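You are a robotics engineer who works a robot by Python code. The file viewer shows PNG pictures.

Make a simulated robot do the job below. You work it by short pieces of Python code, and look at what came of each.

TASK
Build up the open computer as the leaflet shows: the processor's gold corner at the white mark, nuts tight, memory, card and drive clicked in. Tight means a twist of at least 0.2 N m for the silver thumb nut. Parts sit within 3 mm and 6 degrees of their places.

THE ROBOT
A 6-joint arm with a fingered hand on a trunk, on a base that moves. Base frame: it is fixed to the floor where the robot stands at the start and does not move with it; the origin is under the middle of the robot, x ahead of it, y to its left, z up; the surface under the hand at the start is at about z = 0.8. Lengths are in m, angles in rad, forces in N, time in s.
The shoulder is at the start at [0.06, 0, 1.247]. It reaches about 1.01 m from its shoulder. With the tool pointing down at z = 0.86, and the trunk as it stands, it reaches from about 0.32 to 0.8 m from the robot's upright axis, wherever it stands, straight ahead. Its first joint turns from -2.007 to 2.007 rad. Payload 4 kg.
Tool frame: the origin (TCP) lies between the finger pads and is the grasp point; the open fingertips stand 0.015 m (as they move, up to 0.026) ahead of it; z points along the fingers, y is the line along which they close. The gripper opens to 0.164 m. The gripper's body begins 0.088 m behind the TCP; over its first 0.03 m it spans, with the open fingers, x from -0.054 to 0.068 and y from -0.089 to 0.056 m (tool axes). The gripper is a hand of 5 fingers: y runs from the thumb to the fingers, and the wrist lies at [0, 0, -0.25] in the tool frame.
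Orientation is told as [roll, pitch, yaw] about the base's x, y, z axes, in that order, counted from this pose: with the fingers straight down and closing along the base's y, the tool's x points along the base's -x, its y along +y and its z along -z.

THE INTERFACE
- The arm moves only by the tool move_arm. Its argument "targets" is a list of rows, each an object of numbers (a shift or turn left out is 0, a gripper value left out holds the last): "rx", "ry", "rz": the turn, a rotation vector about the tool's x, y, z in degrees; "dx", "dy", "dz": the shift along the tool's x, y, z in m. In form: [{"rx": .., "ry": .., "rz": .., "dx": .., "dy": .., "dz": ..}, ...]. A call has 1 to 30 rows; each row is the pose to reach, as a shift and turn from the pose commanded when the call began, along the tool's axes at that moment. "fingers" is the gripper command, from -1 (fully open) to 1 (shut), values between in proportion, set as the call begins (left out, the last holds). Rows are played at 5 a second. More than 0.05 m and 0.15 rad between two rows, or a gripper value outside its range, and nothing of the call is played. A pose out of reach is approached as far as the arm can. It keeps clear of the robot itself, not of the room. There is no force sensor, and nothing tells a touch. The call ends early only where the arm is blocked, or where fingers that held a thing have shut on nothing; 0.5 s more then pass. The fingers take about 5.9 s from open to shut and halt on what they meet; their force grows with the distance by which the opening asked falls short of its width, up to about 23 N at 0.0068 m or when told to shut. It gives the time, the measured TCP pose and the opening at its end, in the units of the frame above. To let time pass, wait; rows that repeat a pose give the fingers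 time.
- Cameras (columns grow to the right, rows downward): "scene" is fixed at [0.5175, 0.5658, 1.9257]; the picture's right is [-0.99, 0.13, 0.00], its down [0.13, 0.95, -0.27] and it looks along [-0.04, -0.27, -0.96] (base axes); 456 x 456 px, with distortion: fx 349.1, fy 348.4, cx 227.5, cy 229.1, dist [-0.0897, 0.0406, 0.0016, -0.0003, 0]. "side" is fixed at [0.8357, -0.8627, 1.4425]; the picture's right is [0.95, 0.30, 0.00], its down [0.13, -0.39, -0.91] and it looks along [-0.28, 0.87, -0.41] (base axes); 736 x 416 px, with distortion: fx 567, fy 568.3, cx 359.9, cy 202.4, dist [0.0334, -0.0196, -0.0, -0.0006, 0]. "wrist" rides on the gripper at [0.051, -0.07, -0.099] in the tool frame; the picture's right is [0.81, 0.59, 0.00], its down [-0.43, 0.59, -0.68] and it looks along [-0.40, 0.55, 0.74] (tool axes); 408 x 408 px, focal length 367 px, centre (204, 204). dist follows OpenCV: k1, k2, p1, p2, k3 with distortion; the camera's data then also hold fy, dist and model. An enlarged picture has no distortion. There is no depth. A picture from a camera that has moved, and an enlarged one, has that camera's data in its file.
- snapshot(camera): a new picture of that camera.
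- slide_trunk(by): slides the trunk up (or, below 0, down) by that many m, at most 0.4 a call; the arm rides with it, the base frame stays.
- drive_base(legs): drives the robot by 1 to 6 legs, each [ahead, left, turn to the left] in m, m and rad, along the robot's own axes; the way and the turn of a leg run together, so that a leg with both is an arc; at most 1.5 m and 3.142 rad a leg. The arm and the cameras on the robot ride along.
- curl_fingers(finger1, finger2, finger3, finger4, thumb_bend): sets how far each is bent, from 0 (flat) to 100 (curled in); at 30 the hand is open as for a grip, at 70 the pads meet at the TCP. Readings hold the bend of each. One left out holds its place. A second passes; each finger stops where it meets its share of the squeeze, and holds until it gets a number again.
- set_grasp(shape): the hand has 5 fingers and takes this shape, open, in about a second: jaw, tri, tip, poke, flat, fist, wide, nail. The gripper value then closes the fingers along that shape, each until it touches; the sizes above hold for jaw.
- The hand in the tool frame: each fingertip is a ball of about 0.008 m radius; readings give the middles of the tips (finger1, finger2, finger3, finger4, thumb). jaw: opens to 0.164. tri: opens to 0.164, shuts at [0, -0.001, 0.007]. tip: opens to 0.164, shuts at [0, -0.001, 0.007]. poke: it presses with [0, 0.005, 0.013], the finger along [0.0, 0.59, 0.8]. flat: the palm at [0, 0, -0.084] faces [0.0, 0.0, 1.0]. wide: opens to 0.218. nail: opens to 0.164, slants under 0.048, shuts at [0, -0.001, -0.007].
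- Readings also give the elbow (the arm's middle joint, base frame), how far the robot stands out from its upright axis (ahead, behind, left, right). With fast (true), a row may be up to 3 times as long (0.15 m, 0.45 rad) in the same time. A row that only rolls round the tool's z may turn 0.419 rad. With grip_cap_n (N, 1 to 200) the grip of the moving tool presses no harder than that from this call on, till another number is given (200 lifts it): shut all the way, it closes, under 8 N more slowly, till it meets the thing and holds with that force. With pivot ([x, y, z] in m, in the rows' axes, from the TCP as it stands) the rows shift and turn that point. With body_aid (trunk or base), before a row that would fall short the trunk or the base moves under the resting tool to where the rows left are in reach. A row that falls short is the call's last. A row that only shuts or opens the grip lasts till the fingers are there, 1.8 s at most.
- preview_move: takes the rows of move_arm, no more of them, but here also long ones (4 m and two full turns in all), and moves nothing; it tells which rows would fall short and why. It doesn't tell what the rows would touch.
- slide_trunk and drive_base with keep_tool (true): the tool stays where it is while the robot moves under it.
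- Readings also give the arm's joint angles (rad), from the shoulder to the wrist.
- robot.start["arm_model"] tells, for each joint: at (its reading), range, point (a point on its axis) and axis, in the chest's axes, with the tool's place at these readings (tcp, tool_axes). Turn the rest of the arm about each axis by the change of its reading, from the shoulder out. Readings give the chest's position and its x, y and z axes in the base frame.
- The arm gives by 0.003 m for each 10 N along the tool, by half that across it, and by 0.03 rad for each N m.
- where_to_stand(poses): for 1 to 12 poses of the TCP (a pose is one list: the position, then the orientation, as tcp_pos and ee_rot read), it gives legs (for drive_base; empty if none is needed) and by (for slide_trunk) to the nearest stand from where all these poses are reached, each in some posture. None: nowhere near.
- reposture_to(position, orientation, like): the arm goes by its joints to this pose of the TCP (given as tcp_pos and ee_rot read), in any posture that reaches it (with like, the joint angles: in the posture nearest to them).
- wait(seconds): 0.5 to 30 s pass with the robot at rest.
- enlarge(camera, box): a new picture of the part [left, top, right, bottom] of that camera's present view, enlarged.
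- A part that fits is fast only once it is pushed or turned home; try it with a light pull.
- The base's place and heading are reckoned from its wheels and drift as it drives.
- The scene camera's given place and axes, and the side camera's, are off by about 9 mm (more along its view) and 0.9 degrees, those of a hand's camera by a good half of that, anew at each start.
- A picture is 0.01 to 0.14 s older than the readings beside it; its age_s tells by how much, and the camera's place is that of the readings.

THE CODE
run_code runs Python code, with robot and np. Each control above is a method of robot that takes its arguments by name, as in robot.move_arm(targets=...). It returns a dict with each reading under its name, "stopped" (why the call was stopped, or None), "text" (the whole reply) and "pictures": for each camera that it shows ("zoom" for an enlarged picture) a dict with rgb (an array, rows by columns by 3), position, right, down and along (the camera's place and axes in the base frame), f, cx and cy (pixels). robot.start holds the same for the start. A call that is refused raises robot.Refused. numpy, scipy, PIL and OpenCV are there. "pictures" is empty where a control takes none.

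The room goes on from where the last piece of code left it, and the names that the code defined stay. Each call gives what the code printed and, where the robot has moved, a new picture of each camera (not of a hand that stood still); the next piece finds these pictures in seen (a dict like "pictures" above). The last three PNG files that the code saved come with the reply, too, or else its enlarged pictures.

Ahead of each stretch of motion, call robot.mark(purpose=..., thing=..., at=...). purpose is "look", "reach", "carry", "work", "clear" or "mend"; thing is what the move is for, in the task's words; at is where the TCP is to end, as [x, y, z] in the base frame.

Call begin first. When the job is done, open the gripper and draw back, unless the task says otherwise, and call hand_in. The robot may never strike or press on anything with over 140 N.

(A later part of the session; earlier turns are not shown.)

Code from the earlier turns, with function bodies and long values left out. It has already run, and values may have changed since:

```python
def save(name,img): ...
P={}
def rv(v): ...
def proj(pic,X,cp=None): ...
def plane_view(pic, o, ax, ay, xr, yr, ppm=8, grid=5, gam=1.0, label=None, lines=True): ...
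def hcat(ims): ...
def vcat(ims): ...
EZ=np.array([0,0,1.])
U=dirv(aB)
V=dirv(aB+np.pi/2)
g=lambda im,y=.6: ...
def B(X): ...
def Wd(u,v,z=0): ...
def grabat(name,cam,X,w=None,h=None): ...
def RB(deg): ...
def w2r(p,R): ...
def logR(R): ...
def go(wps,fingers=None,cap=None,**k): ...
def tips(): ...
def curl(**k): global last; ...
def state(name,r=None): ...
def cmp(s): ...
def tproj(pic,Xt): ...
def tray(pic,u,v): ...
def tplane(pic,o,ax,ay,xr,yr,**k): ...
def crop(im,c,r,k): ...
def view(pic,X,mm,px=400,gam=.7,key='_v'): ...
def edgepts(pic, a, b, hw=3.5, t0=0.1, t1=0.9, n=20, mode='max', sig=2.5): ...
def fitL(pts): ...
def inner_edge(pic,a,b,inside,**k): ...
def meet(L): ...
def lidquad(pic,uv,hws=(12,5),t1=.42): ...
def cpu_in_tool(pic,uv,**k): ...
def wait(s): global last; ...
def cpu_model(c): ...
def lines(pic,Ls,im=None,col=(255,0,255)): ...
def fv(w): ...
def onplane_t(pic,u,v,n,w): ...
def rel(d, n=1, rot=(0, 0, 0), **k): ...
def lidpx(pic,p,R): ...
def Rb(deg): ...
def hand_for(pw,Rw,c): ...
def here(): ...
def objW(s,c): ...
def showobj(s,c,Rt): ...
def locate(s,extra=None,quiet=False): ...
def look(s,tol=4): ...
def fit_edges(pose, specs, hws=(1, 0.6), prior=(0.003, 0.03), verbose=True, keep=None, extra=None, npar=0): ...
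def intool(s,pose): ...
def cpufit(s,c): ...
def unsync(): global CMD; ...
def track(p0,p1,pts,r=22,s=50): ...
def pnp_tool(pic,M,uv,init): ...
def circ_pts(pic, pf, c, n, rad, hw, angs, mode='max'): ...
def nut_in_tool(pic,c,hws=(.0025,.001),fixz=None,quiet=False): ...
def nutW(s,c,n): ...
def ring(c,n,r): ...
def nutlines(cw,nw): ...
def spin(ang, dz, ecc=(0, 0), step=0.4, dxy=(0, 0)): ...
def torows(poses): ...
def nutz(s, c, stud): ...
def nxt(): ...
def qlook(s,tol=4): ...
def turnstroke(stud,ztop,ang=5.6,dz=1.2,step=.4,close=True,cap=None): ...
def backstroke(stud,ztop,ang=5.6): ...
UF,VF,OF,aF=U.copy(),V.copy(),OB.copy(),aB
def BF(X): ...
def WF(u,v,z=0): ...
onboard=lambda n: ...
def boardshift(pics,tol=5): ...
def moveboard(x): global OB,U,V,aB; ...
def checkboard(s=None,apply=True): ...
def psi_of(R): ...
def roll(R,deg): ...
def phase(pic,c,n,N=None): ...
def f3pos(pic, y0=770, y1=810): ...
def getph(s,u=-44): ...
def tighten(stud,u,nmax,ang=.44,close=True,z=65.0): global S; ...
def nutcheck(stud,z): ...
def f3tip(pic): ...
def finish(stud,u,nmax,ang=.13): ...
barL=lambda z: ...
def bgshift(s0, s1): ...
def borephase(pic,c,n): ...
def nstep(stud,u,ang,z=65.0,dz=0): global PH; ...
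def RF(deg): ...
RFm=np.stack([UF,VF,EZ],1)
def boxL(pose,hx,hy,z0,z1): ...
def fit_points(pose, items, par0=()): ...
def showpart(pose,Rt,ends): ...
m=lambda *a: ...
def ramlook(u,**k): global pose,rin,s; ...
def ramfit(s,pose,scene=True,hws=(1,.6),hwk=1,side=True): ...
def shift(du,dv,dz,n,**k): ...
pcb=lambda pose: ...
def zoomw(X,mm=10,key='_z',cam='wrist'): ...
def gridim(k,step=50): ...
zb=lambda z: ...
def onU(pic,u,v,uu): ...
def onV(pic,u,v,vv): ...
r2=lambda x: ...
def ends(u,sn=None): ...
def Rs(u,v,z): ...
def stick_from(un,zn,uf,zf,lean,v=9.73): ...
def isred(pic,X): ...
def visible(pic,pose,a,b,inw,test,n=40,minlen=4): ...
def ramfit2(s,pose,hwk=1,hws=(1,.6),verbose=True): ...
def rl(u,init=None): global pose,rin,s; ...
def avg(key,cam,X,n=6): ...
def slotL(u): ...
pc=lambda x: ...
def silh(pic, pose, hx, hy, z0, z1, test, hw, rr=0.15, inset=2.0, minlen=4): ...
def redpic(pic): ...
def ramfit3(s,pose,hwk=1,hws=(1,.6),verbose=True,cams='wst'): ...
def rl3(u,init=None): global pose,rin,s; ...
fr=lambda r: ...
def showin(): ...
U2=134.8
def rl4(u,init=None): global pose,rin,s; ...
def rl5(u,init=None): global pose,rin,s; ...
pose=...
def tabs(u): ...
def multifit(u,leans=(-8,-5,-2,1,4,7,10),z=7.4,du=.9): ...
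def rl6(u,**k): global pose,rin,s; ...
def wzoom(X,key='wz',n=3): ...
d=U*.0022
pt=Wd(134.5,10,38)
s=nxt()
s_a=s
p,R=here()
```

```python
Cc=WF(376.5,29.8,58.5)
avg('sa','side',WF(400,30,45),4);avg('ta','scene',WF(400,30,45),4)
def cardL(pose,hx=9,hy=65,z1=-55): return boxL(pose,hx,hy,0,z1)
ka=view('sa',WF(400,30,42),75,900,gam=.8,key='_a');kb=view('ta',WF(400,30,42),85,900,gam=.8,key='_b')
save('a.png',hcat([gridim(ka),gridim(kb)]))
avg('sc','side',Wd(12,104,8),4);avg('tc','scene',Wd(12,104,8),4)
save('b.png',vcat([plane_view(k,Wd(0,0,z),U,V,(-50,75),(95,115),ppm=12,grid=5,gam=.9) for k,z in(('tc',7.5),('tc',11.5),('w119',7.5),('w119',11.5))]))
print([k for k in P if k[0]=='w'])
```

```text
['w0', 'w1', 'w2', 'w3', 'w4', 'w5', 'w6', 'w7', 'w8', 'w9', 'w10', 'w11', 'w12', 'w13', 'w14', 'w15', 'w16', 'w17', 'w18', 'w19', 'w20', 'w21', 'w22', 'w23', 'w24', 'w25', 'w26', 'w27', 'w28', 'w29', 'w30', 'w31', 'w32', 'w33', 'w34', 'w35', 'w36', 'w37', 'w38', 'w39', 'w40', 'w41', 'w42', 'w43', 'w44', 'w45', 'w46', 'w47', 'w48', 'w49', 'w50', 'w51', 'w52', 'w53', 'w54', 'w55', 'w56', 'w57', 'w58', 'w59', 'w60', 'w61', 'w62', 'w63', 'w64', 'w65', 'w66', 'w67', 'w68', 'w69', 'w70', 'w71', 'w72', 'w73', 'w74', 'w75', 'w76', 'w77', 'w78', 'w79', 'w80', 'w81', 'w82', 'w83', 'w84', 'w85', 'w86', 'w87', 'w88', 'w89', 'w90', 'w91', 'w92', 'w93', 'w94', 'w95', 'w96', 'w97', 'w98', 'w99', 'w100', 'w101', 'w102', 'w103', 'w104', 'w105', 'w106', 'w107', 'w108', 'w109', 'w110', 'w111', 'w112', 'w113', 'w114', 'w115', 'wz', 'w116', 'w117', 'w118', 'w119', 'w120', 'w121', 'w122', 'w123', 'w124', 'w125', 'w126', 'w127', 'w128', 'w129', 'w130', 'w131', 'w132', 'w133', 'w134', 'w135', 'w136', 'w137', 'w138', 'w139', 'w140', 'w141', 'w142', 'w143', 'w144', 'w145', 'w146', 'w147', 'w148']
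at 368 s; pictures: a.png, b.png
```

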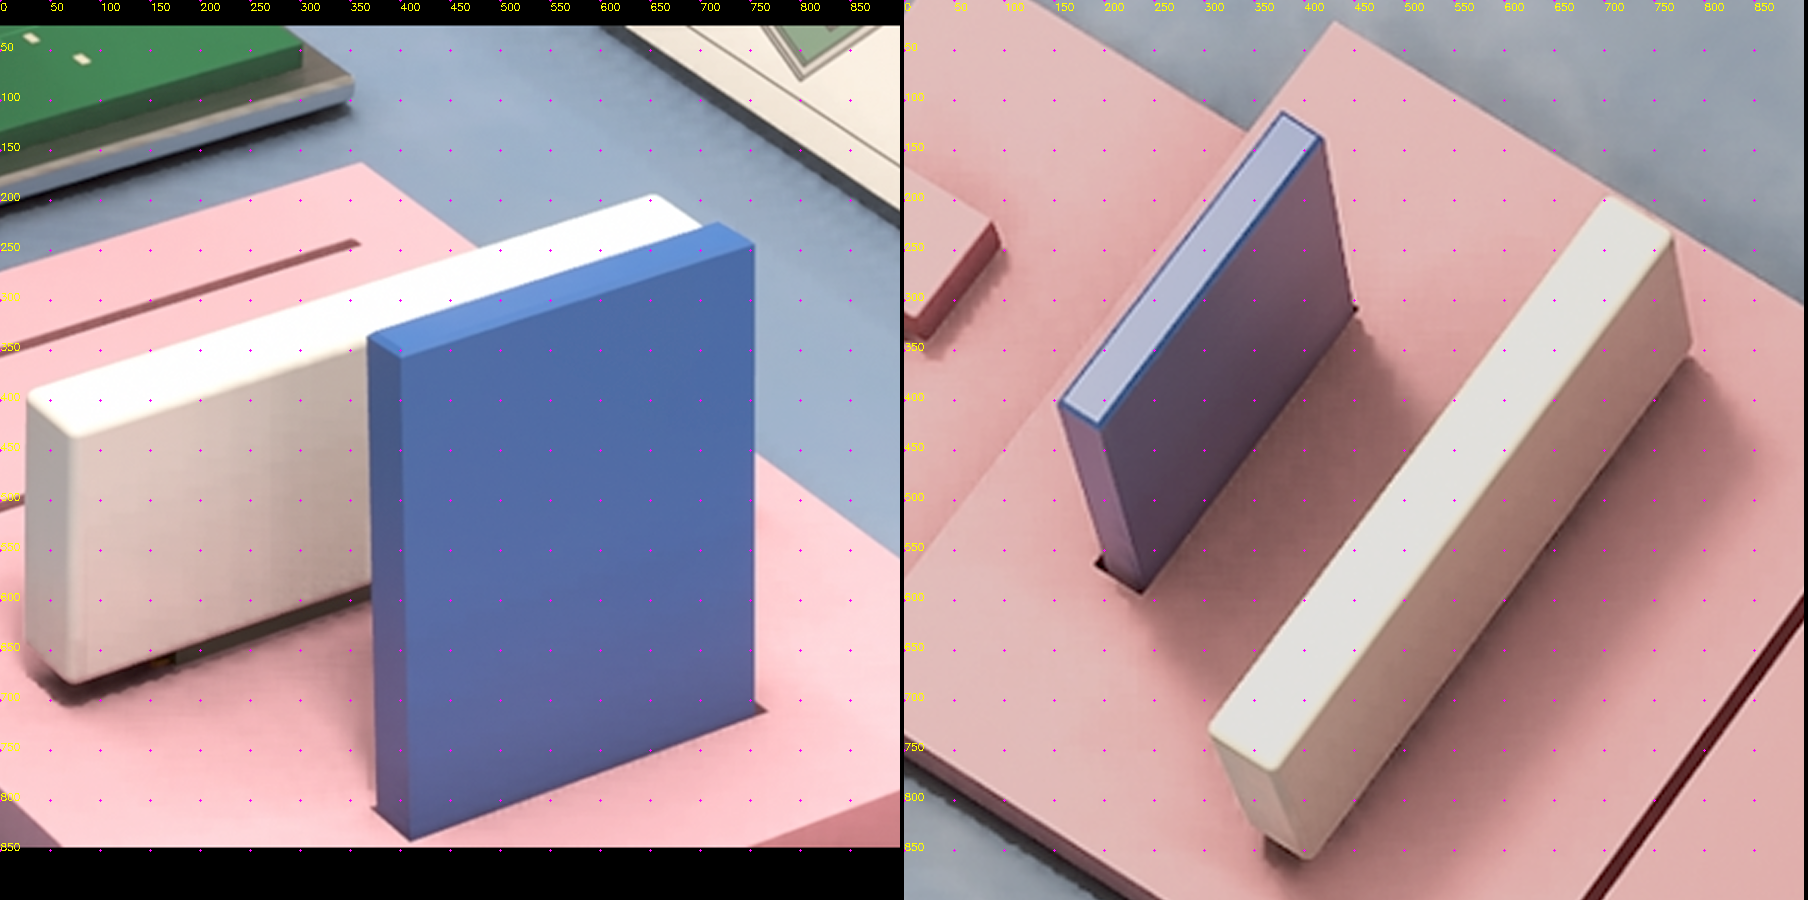

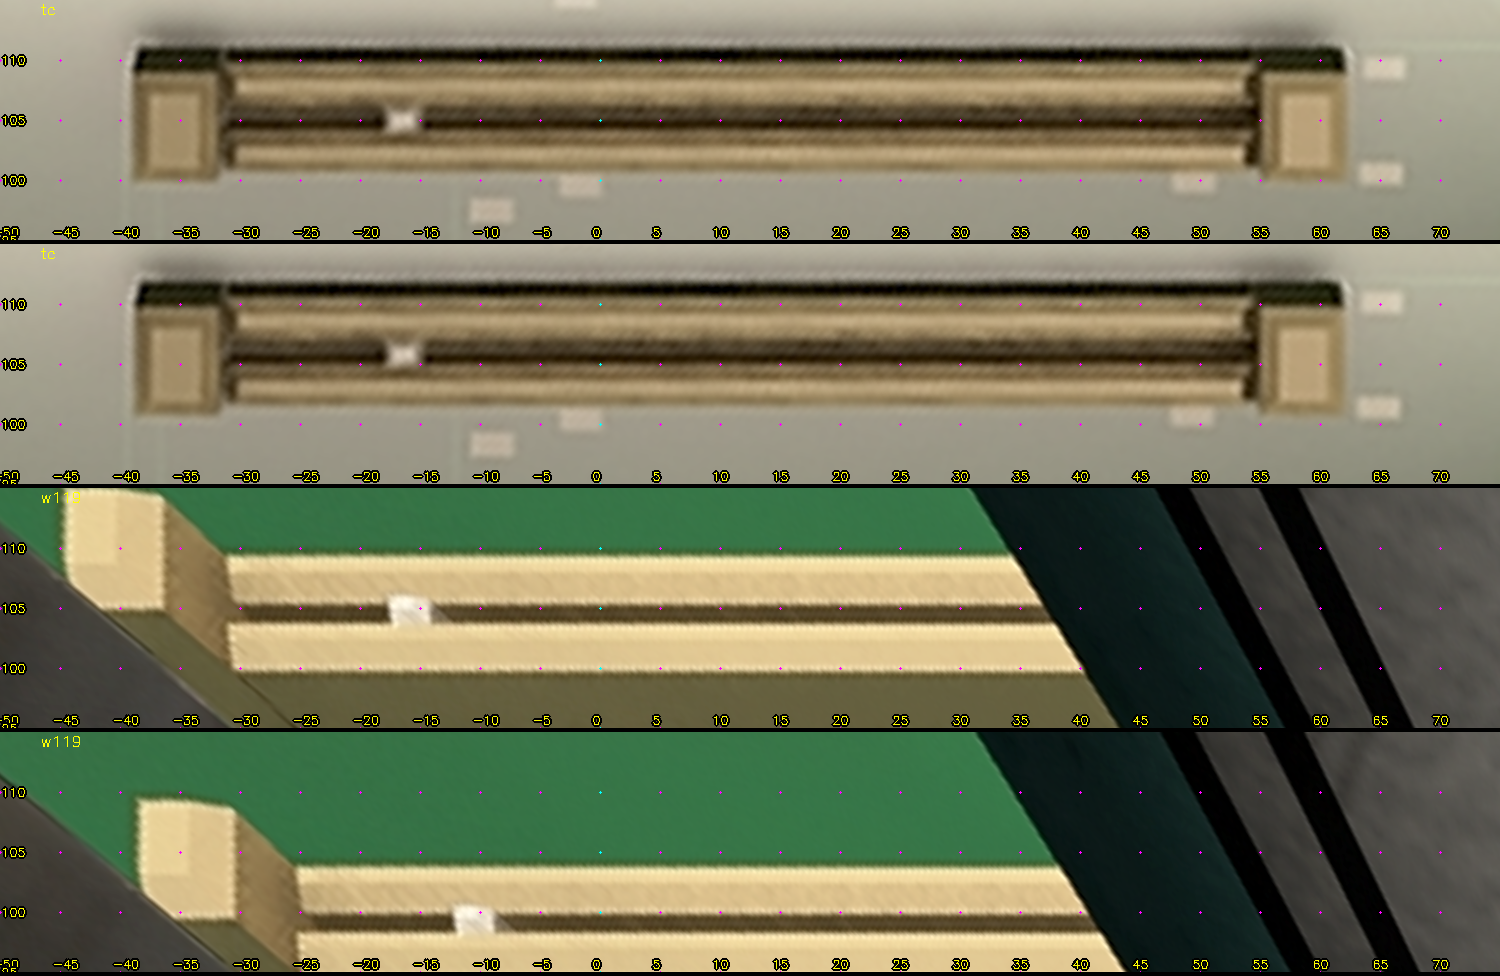

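```python
cn=lambda a,b,c:(lambda q:(a*q[0],b*q[1],-c*q[2]))
cpose=fit_points((Cc,RFm),[('_a',cn(-1,-1,0),25,394),('_a',cn(1,-1,0),73,438),('_a',cn(-1,1,0),655,191),('_a',cn(1,-1,1),72,690),('_a',cn(-1,-1,1),23,645),
  ('_b',cn(1,-1,0),703,193),('_b',cn(-1,-1,0),772,234),('_b',cn(1,1,0),303,729),('_b',cn(-1,1,0),372,775),('_b',cn(-1,1,1),407,863),('_b',cn(-1,-1,1),790,348)],(8,65,50))
showF=lambda q:print(np.round(BF(q[0]),2),np.round(np.degrees(RFm.T@logR(q[1]@RFm.T)),2))
showF(cpose)
dpose=fit_points((WF(437,30,87),RFm),[('_a',cn(-1,-1,0),367,336),('_a',cn(1,-1,0),403,358),('_a',cn(-1,1,0),718,221),('_a',cn(1,1,0),756,242),('_a',cn(1,-1,1),410,841),('_a',cn(1,1,1),754,713),
  ('_b',cn(1,-1,0),378,110),('_b',cn(-1,-1,0),420,136),('_b',cn(1,1,0),153,403),('_b',cn(-1,1,0),196,429),('_b',cn(-1,1,1),237,592)],(4.5,35,85));showF(dpose)
print('tab end',[np.round(BF(onU('_a',*c,378.5)),1) for c in((172,652),(172,667),(150,668))])
ims=[]
for k in('w0','w1','w2','w3','w97','w131'):
    try: ims.append(lines(view(k,cpose[0]-EZ*.025,85,600,gam=.8,key='_c'),boxL(cpose,8,65,0,-50)))
    except Exception as e: print(k,e)
save('a.png',vcat([hcat(ims[:3]),hcat(ims[3:])]))
```

```text
res mm [0.22 0.29 0.13 0.23 0.18 0.28 0.24 0.18 0.42 0.3  0.64] par [ 7.775  64.5831 48.8487]
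[376.93  29.93  57.37] [ 0.42 -0.09  0.14]
res mm [0.04 0.45 0.33 0.3  0.38 0.41 0.11 0.13 0.07 0.3  0.65] par [ 4.592  34.9925 86.9353]
[429.06  29.82  87.47] [ 0.18 -5.06  0.14]
tab end [array([376.9,  -9.4,   2.6]), array([376.9,  -9.4,  -0.4]), array([376.8, -13.8,   0.9])]
at 368 s; pictures: a.png
```

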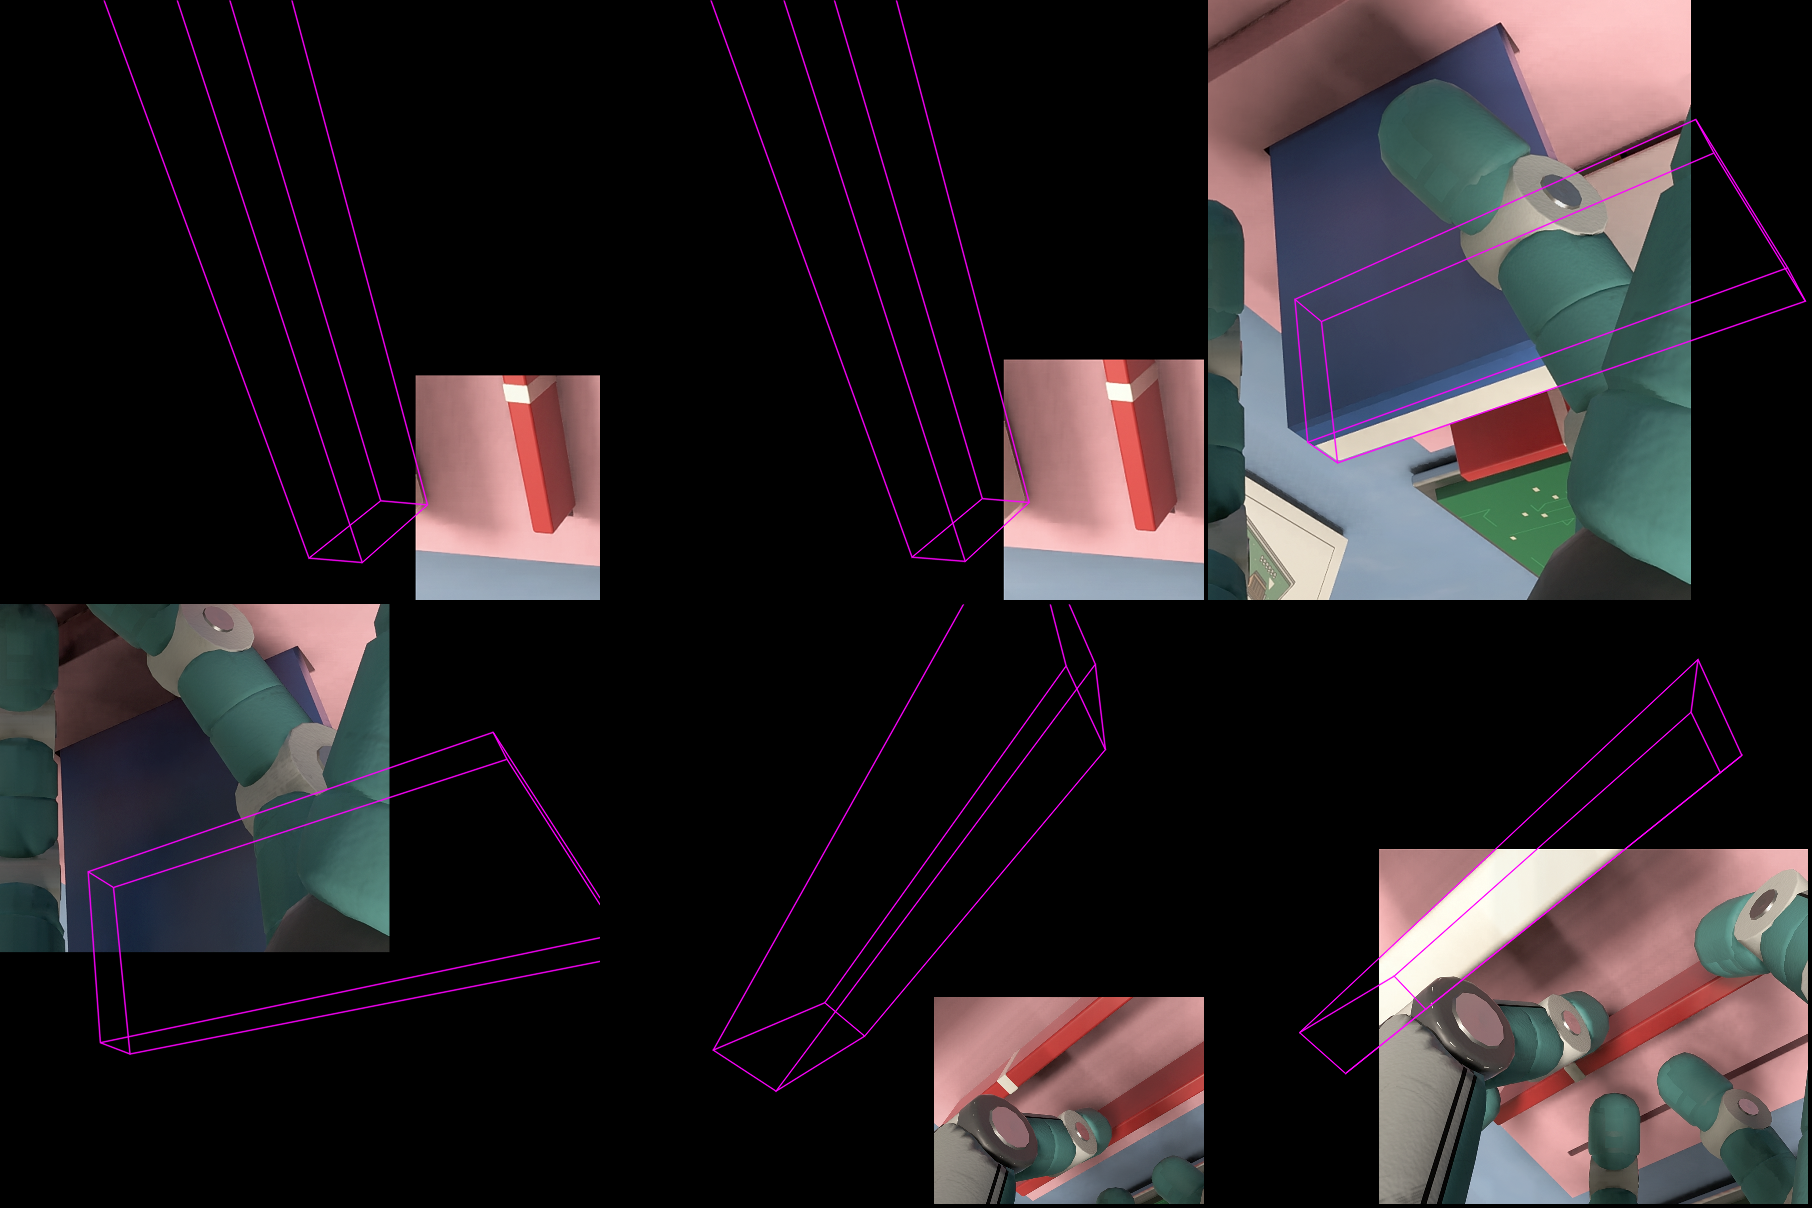

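```python
p,R=here()
robot.mark(purpose='clear',thing='second memory stick',at=[float(x) for x in w2r(Wd(134,10,62),RB(180))[0]])
go([(p-EZ*.0035-U*.0005,R,.0015)],sm=1.)
OFF=[1.1,-2.1,0.2];unsync()
curl(finger1=44,finger4=44,finger2=65.5,finger3=65.5,thumb_bend=64.6)
Rg=rv(VF*np.radians(-14))@RF(180);ctop=WF(376.9,29.9,57.5)
pg=ctop-EZ*.008-Rg@m(0,0.8,7)
robot.mark(purpose='reach',thing='card',at=[float(x) for x in w2r(pg,Rg)[0]])
go([(Wd(134.3,10,62),RB(180),.009),(Wd(160,13,78),RB(180),.02),(pg+EZ*.042-UF*.025,Rg,.03),(pg+EZ*.027,Rg,.012)])
curl(finger2=60.5,finger3=60.5)
s=nxt();qlook(s);grabat(s,'side',ctop);grabat(s,'scene',ctop)
pose=(ctop,RFm)
save('a.png',lines('w'+s,boxL(pose,8,65,0,-50)+boxL(dpose,4.6,35,0,-86),im=g(P['w'+s]['rgb'],.8)))
save('b.png',hcat([lines(view(c+s,ctop,75,600,key='_a'),boxL(pose,8,65,0,-50)[:1],col=(0,255,255)) for c in 'st']+[lines(view('s0',ctop,90,600,key='_a'),boxL(dpose,4.6,35,0,-86),col=(0,255,255))]))
```

```text
t 369.5 stop None | B [134.4  12.2  39.4] psi 179.94 | meas-cmd [0.6 1.7 4. ] [ 1.7 -2.8  0.1] | w 0.0194 bend [56.0, 67.0, 68.0, 54.0, 70.0] q6 -2.124 trunk 0.215
t 370.4 stop None | B [134.3  12.   39. ] psi 179.94 | meas-cmd [1.2 2.2 2.2] [ 3.   2.9 -3.2] | w 0.0419 bend [45.0, 65.0, 65.0, 44.0, 63.0] q6 -2.126 trunk 0.215
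tips [[57.1, -18.2, 7.7], [10.1, 14.0, 7.2], [-10.0, 12.9, 7.6], [-58.3, -17.9, 7.7], [0.1, -22.0, 6.1]]
t 374.5 stop None | B [377.9  33.9  84.1] psi 179.97 | meas-cmd [0.4 1.3 0.6] [ 2.   4.4 -3.7] | w 0.043 bend [44.0, 65.0, 65.0, 44.0, 63.0] q6 -2.046 trunk 0.215
t 375.4 stop None | B [377.8  33.9  84. ] psi 179.97 | meas-cmd [0.3 1.4 0.5] [ 2.   4.4 -3.7] | w 0.043 bend [44.0, 61.0, 60.0, 44.0, 63.0] q6 -2.046 trunk 0.215
tips [[57.6, -18.6, 5.8], [16.4, 23.2, 5.6], [-15.9, 23.3, 6.2], [-58.4, -19.3, 6.4], [-0.2, -20.9, 6.4]]
149 true B [377.47  32.67  84.01] psi -180.00 tilt [237.1   0.8] | true-TC [ 1.09 -1.99  0.72] [ 0.7  4.9 -3.4]
at 375 s; pictures: scene, wrist, side, a.png, b.png
```

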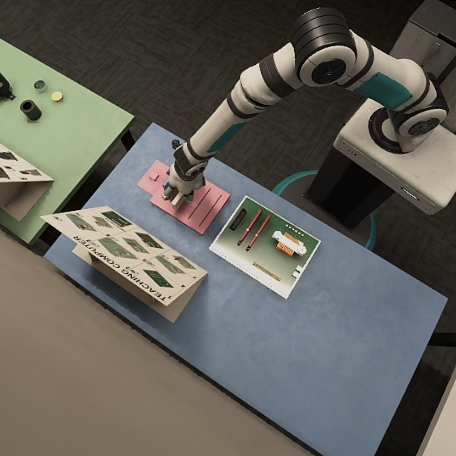

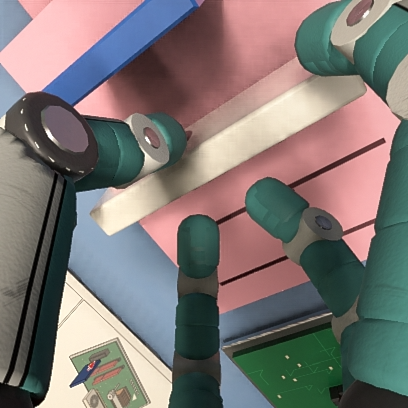

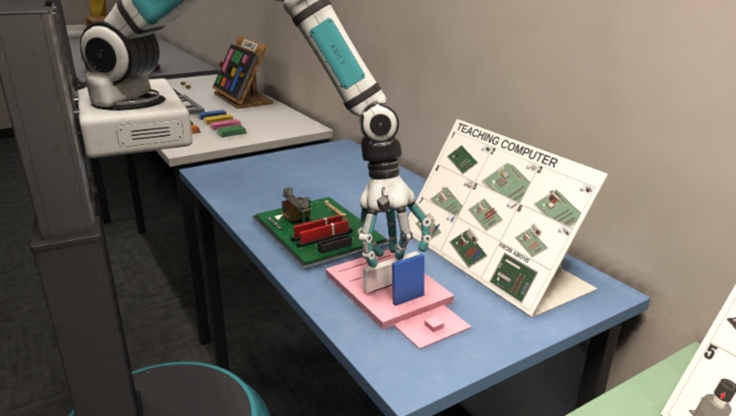

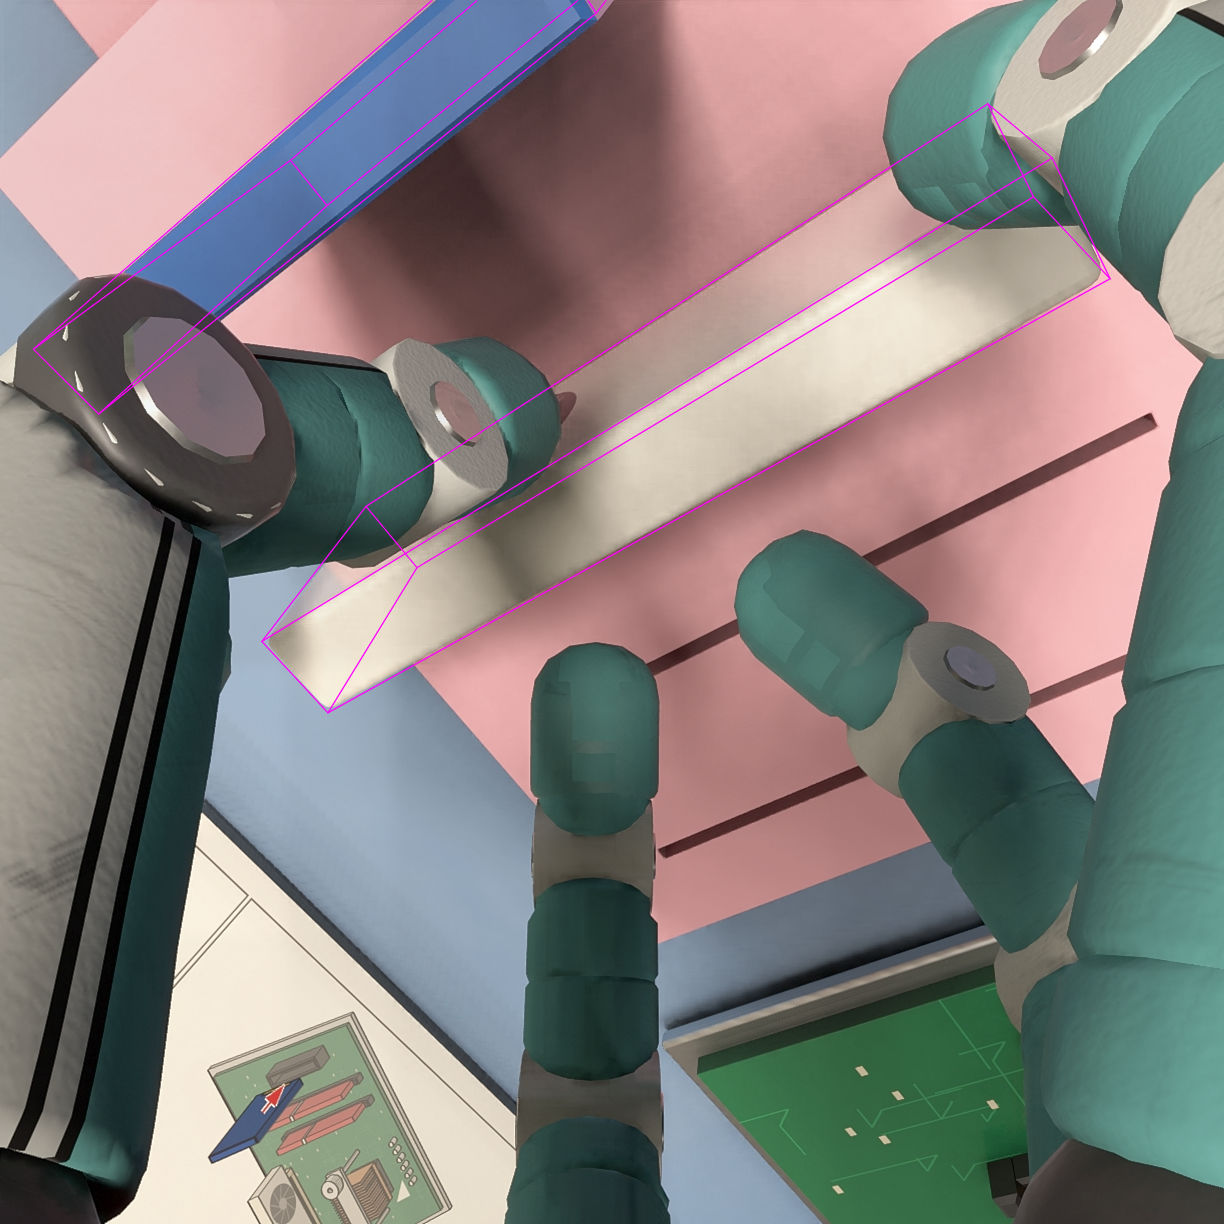

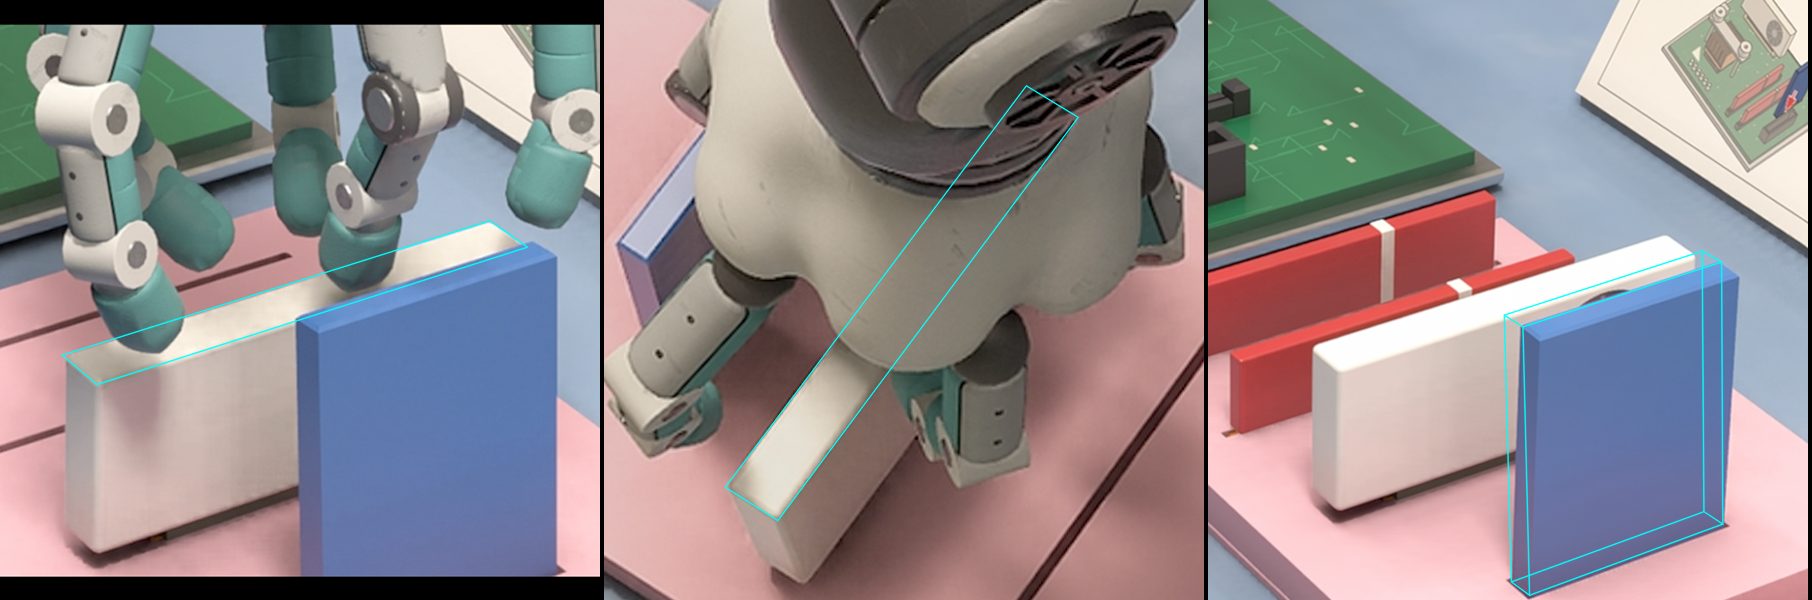

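```python
go([(pg+EZ*.009-UF*.0015,Rg,.005),(pg-UF*.006,Rg,.003)],sm=2)
curl(finger1=51.4,finger4=51.4,finger2=67.9,finger3=67.9,thumb_bend=67.4)
s=nxt();qlook(s);grabat(s,'side',ctop);grabat(s,'scene',ctop)
Rl=rv(VF*np.radians(-5.5));pose=(WF(376.9,29.9,-3.5)+Rl@m(0,0,61),Rl@RFm)
save('a.png',lines('w'+s,boxL(pose,8,65,0,-50)+boxL(dpose,4.6,35,0,-86),im=g(P['w'+s]['rgb'],.8))[:900])
save('b.png',hcat([lines(view(c+s,ctop,75,600,key='_a'),boxL(pose,8,65,0,-50)+boxL(dpose,4.6,35,0,-86)[:1],col=(0,255,255)) for c in 'st']))
```

```text
t 377.6 stop None | B [371.7  35.2  55.8] psi -179.69 | meas-cmd [ 0.2  2.6 -0.7] [6.  0.4 3.3] | w 0.043 bend [44.0, 60.0, 60.0, 44.0, 63.0] q6 -1.979 trunk 0.215
t 378.9 stop None | B [371.1  35.2  56.1] psi -179.61 | meas-cmd [-0.4  2.7 -0.4] [ 4.1 -0.6  4.3] | w 0.0302 bend [51.0, 65.0, 65.0, 51.0, 67.0] q6 -1.984 trunk 0.215
tips [[45.4, -15.4, 6.4], [9.2, 13.6, 8.8], [-8.8, 13.1, 9.3], [-43.4, -16.0, 7.2], [-0.3, -17.2, 6.5]]
150 true B [370.53  34.93  56.86] psi -179.59 tilt [241.9   6. ] | true-TC [-0.02  0.43  1.13] [4.8 5.  1.2]
at 379 s; pictures: scene, wrist, side, a.png, b.png
```

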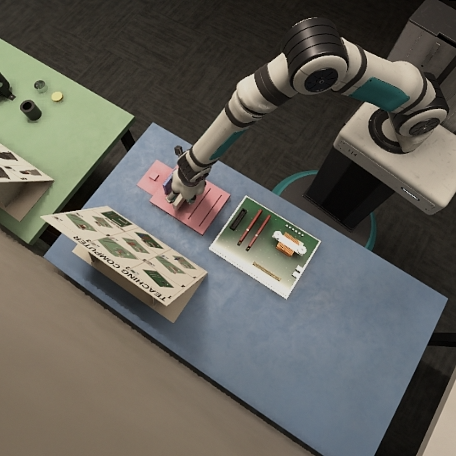

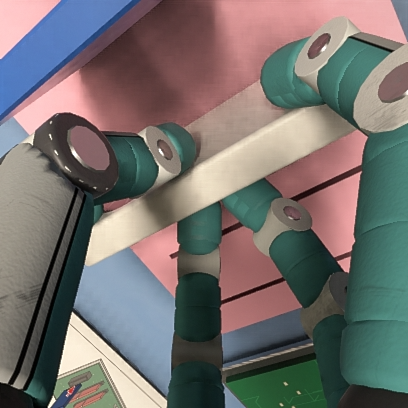

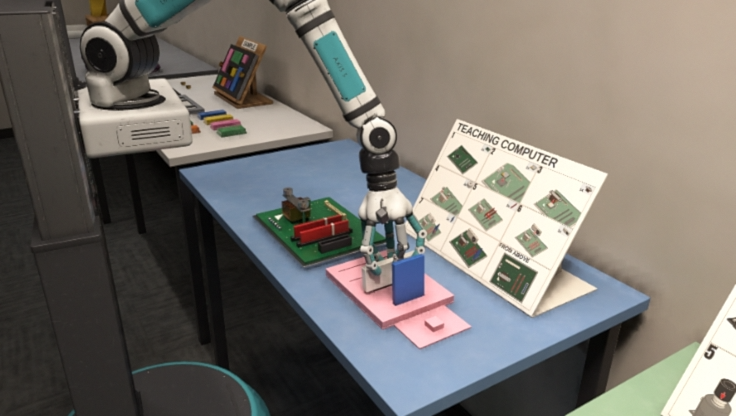

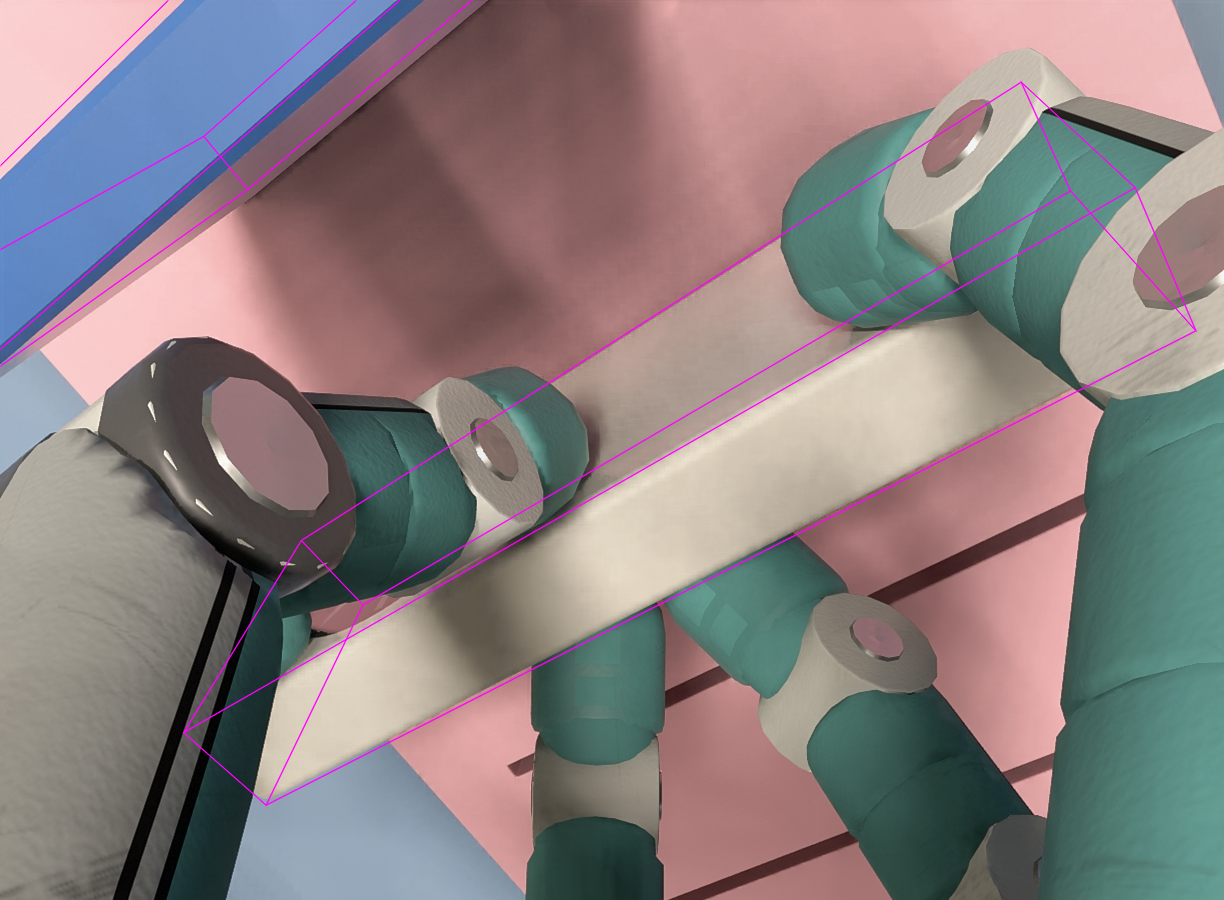

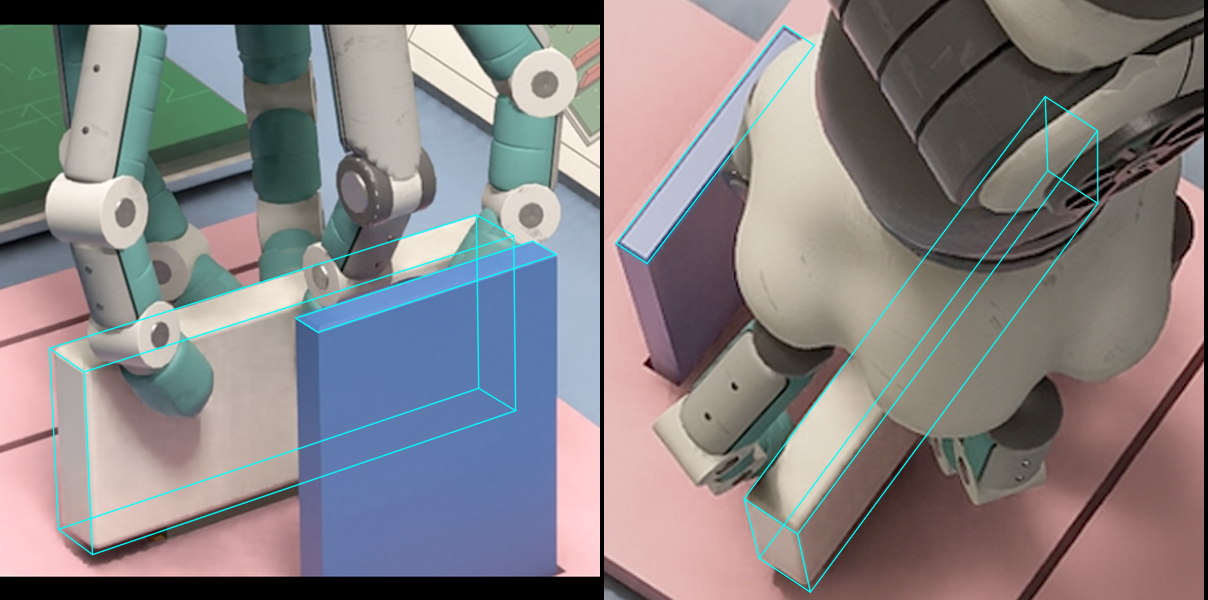

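```python
cin=intool(s,pose);p,R=here()
robot.mark(purpose='carry',thing='card',at=[float(x) for x in w2r(Wd(12,105,66),RB(90))[0]])
go([(p+pose[1][:,2]*.008,R,.003),(p+EZ*.016-U*.012,rv(V*np.radians(6))@R,.008)],sm=2,w=.05)
s=nxt();qlook(s);grabat(s,'side',ctop);grabat(s,'scene',ctop);tips()
pose=objW(s,cin)
save('a.png',lines('w'+s,boxL(pose,8,65,0,-50),im=g(P['w'+s]['rgb'],.8))[:900])
save('b.png',hcat([lines(view(c+s,ctop-EZ*.015-U*.01,75,800,key='_a'),boxL(pose,8,65,0,-50),col=(0,255,255)) for c in 'st']))
```

```text
t 380.7 stop None | B [359.   33.1  72.3] psi -179.61 | meas-cmd [ 0.5 -1.8 -0.6] [-5.   1.5 -0.9] | w 0.0297 bend [51.0, 66.0, 65.0, 51.0, 66.0] q6 -2.238 trunk 0.215
151 true B [359.02  33.08  72.31] psi -179.61 tilt [137.6   1. ] | true-TC [ 0.57 -1.51  0.64] [-0.2  6.5  0.3]
tips [[45.2, -15.4, 6.9], [9.3, 12.4, 7.8], [-9.1, 12.9, 8.5], [-44.6, -16.5, 5.9], [-0.1, -15.1, 6.9]]
at 381 s; pictures: scene, wrist, side, a.png, b.png
```

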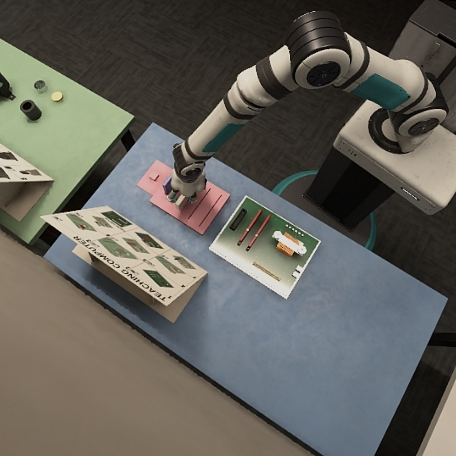

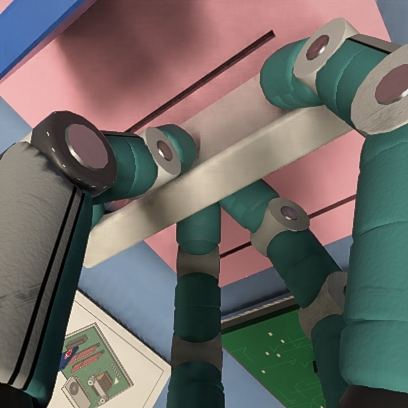

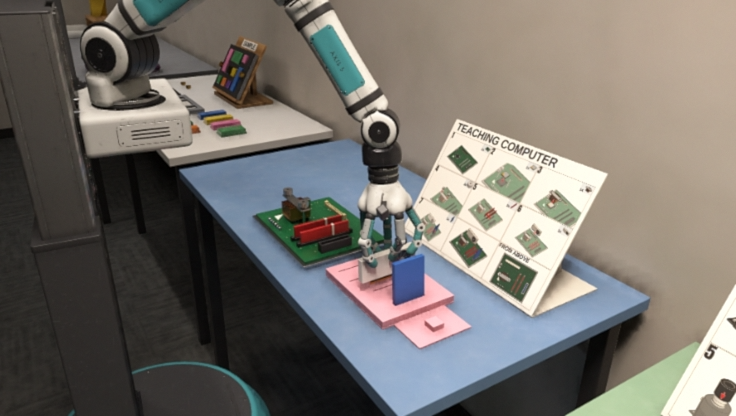

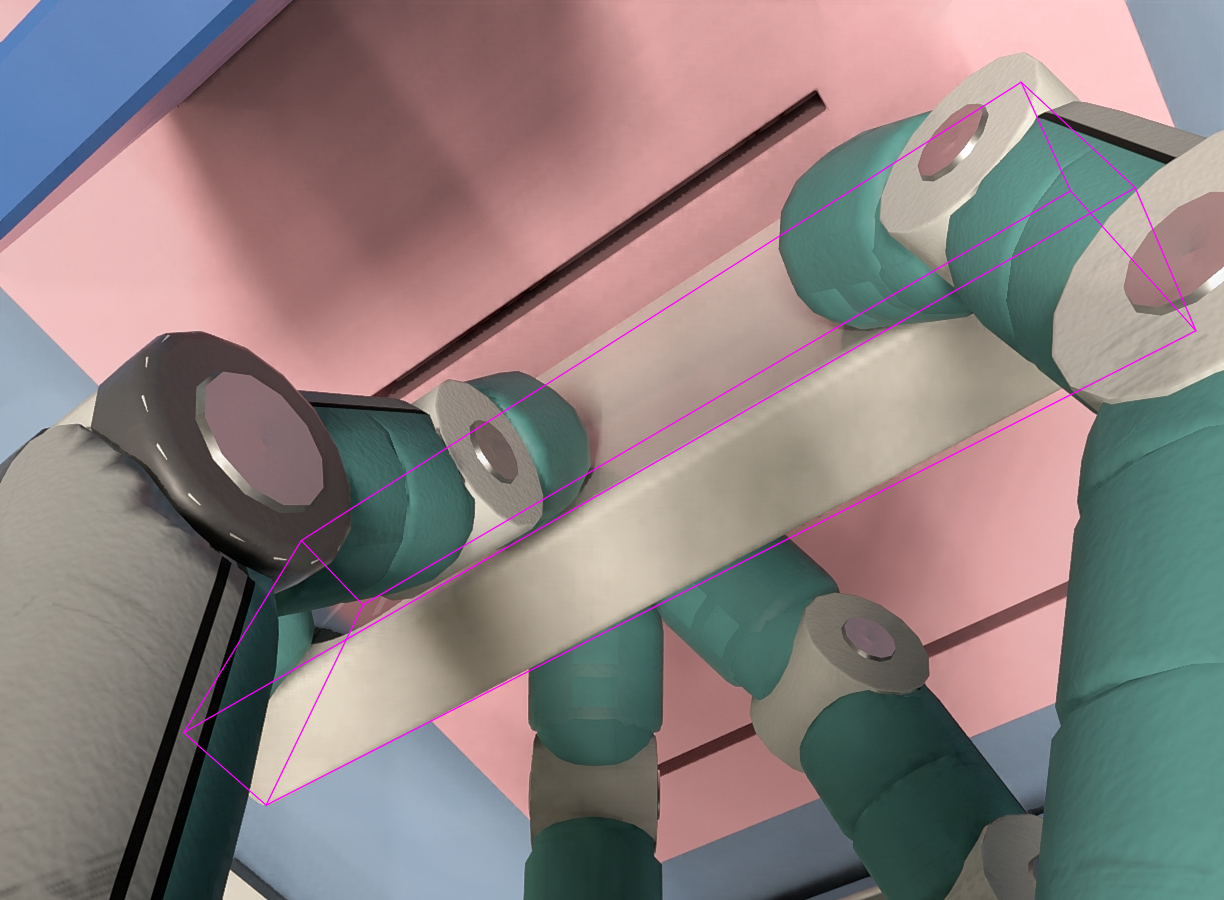

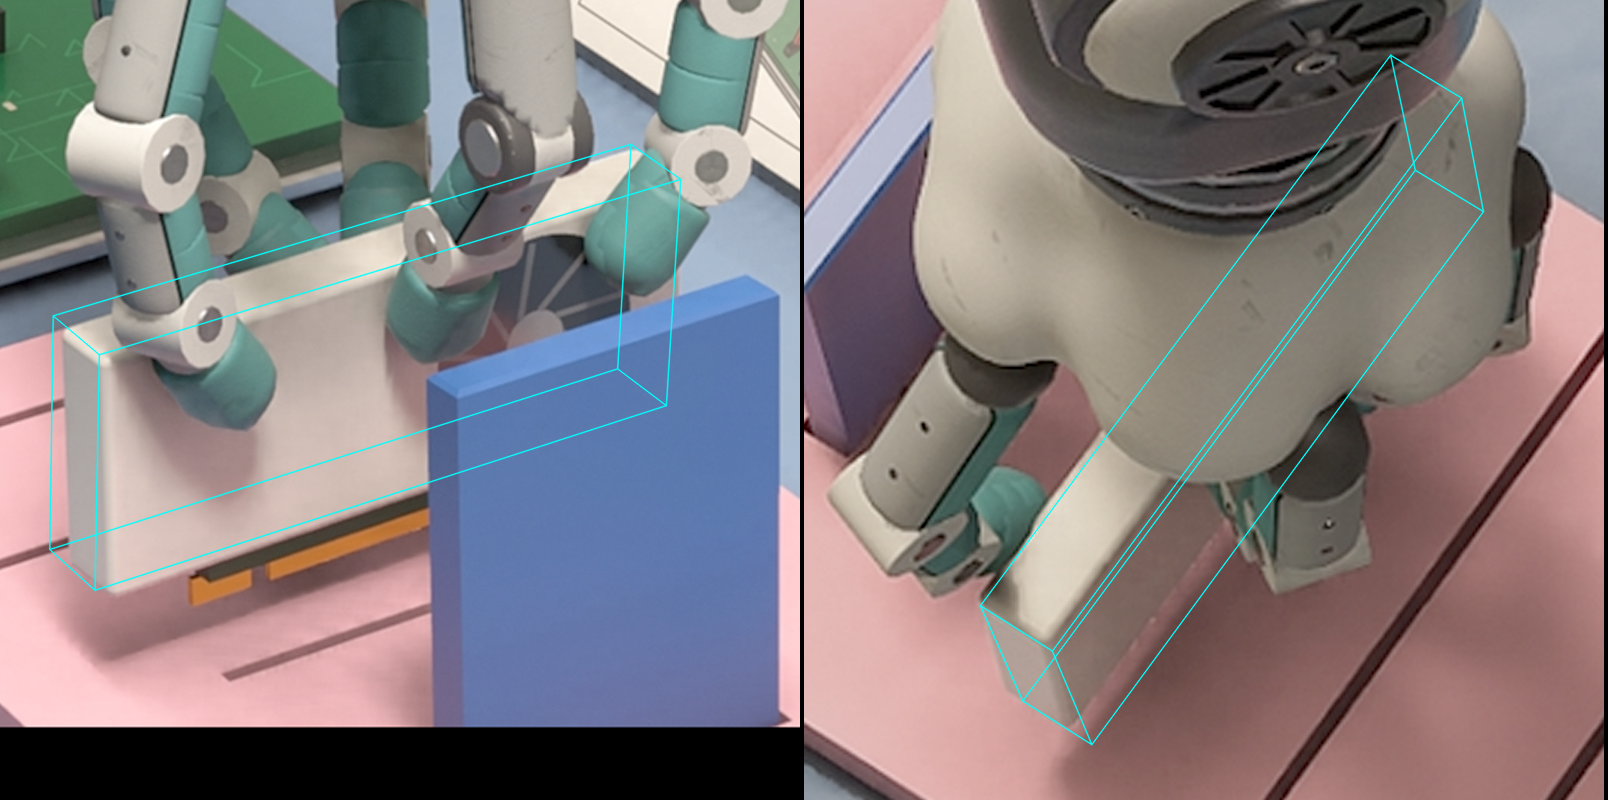

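```python
view('s'+s,ctop-EZ*.015-U*.01,75,800,key='_a');view('t'+s,ctop-EZ*.015-U*.01,75,800,key='_b')
pose=fit_points(pose,[('_a',(-7.8,-64.7,0),62,338),('_a',(7.8,-64.7,0),105,370),('_a',(7.8,-64.7,-49.3),115,598),('_a',(-7.8,-64.7,-49.3),70,562),('_a',lambda q:(.8,-43,q[0]),193,606),('_a',(-7.8,64.7,0),632,143),
   ('_b',(7.8,64.7,0),178,598),('_b',(-7.8,64.7,0),245,644),('_b',(-7.8,64.7,-49.3),272,725),('w'+s,(-7.8,64.7,0),264,806)],(-61,))
def iswhite(pic,X):
    c=proj(pic,X);im=P[pic]['rgb'];x,y=int(c[0]),int(c[1])
    if not(2<x<im.shape[1]-2 and 2<y<im.shape[0]-2): return False
    q=im[y-1:y+2,x-1:x+2].reshape(-1,3).mean(0);return q[0]>.8*q[1] and q[0]>60
def tabL(pose,x=.8):
    f=lambda pts:[pose[0]+pose[1]@m(x,a,b) for a,b in pts]
    return [f([(-40,ZT+6),(-43,ZT+6),(-43,ZT),(-30,ZT),(-30,ZT+6),(-26,ZT+6),(-26,ZT),(43,ZT),(43,ZT+6),(40,ZT+6)])]
ZT=-61
showF(pose);cin=intool(s,pose);print(np.round(cin[0]*1000,2),np.round(np.degrees(logR(cin[1]@np.array([[0,-1,0],[-1,0,0],[0,0,-1]]))),2))
save('a.png',lines('w'+s,boxL(pose,8,65,0,-49.5),im=g(P['w'+s]['rgb'],.8))[:900])
save('b.png',hcat([lines(k,boxL(pose,8,65,0,-49.5)+tabL(pose),col=(0,255,255)) for k in('_a','_b')]))
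```

```text
res mm [1.14 0.8  0.88 0.88 0.12 0.45 0.67 0.66 1.24 0.28] par [-61.0988]
[361.6   27.41  72.71] [ 0.98 -2.13  0.99]
[ 3.09 -4.08  0.16] [-5.78 -1.02 -0.74]
at 381 s; pictures: a.png, b.png
```

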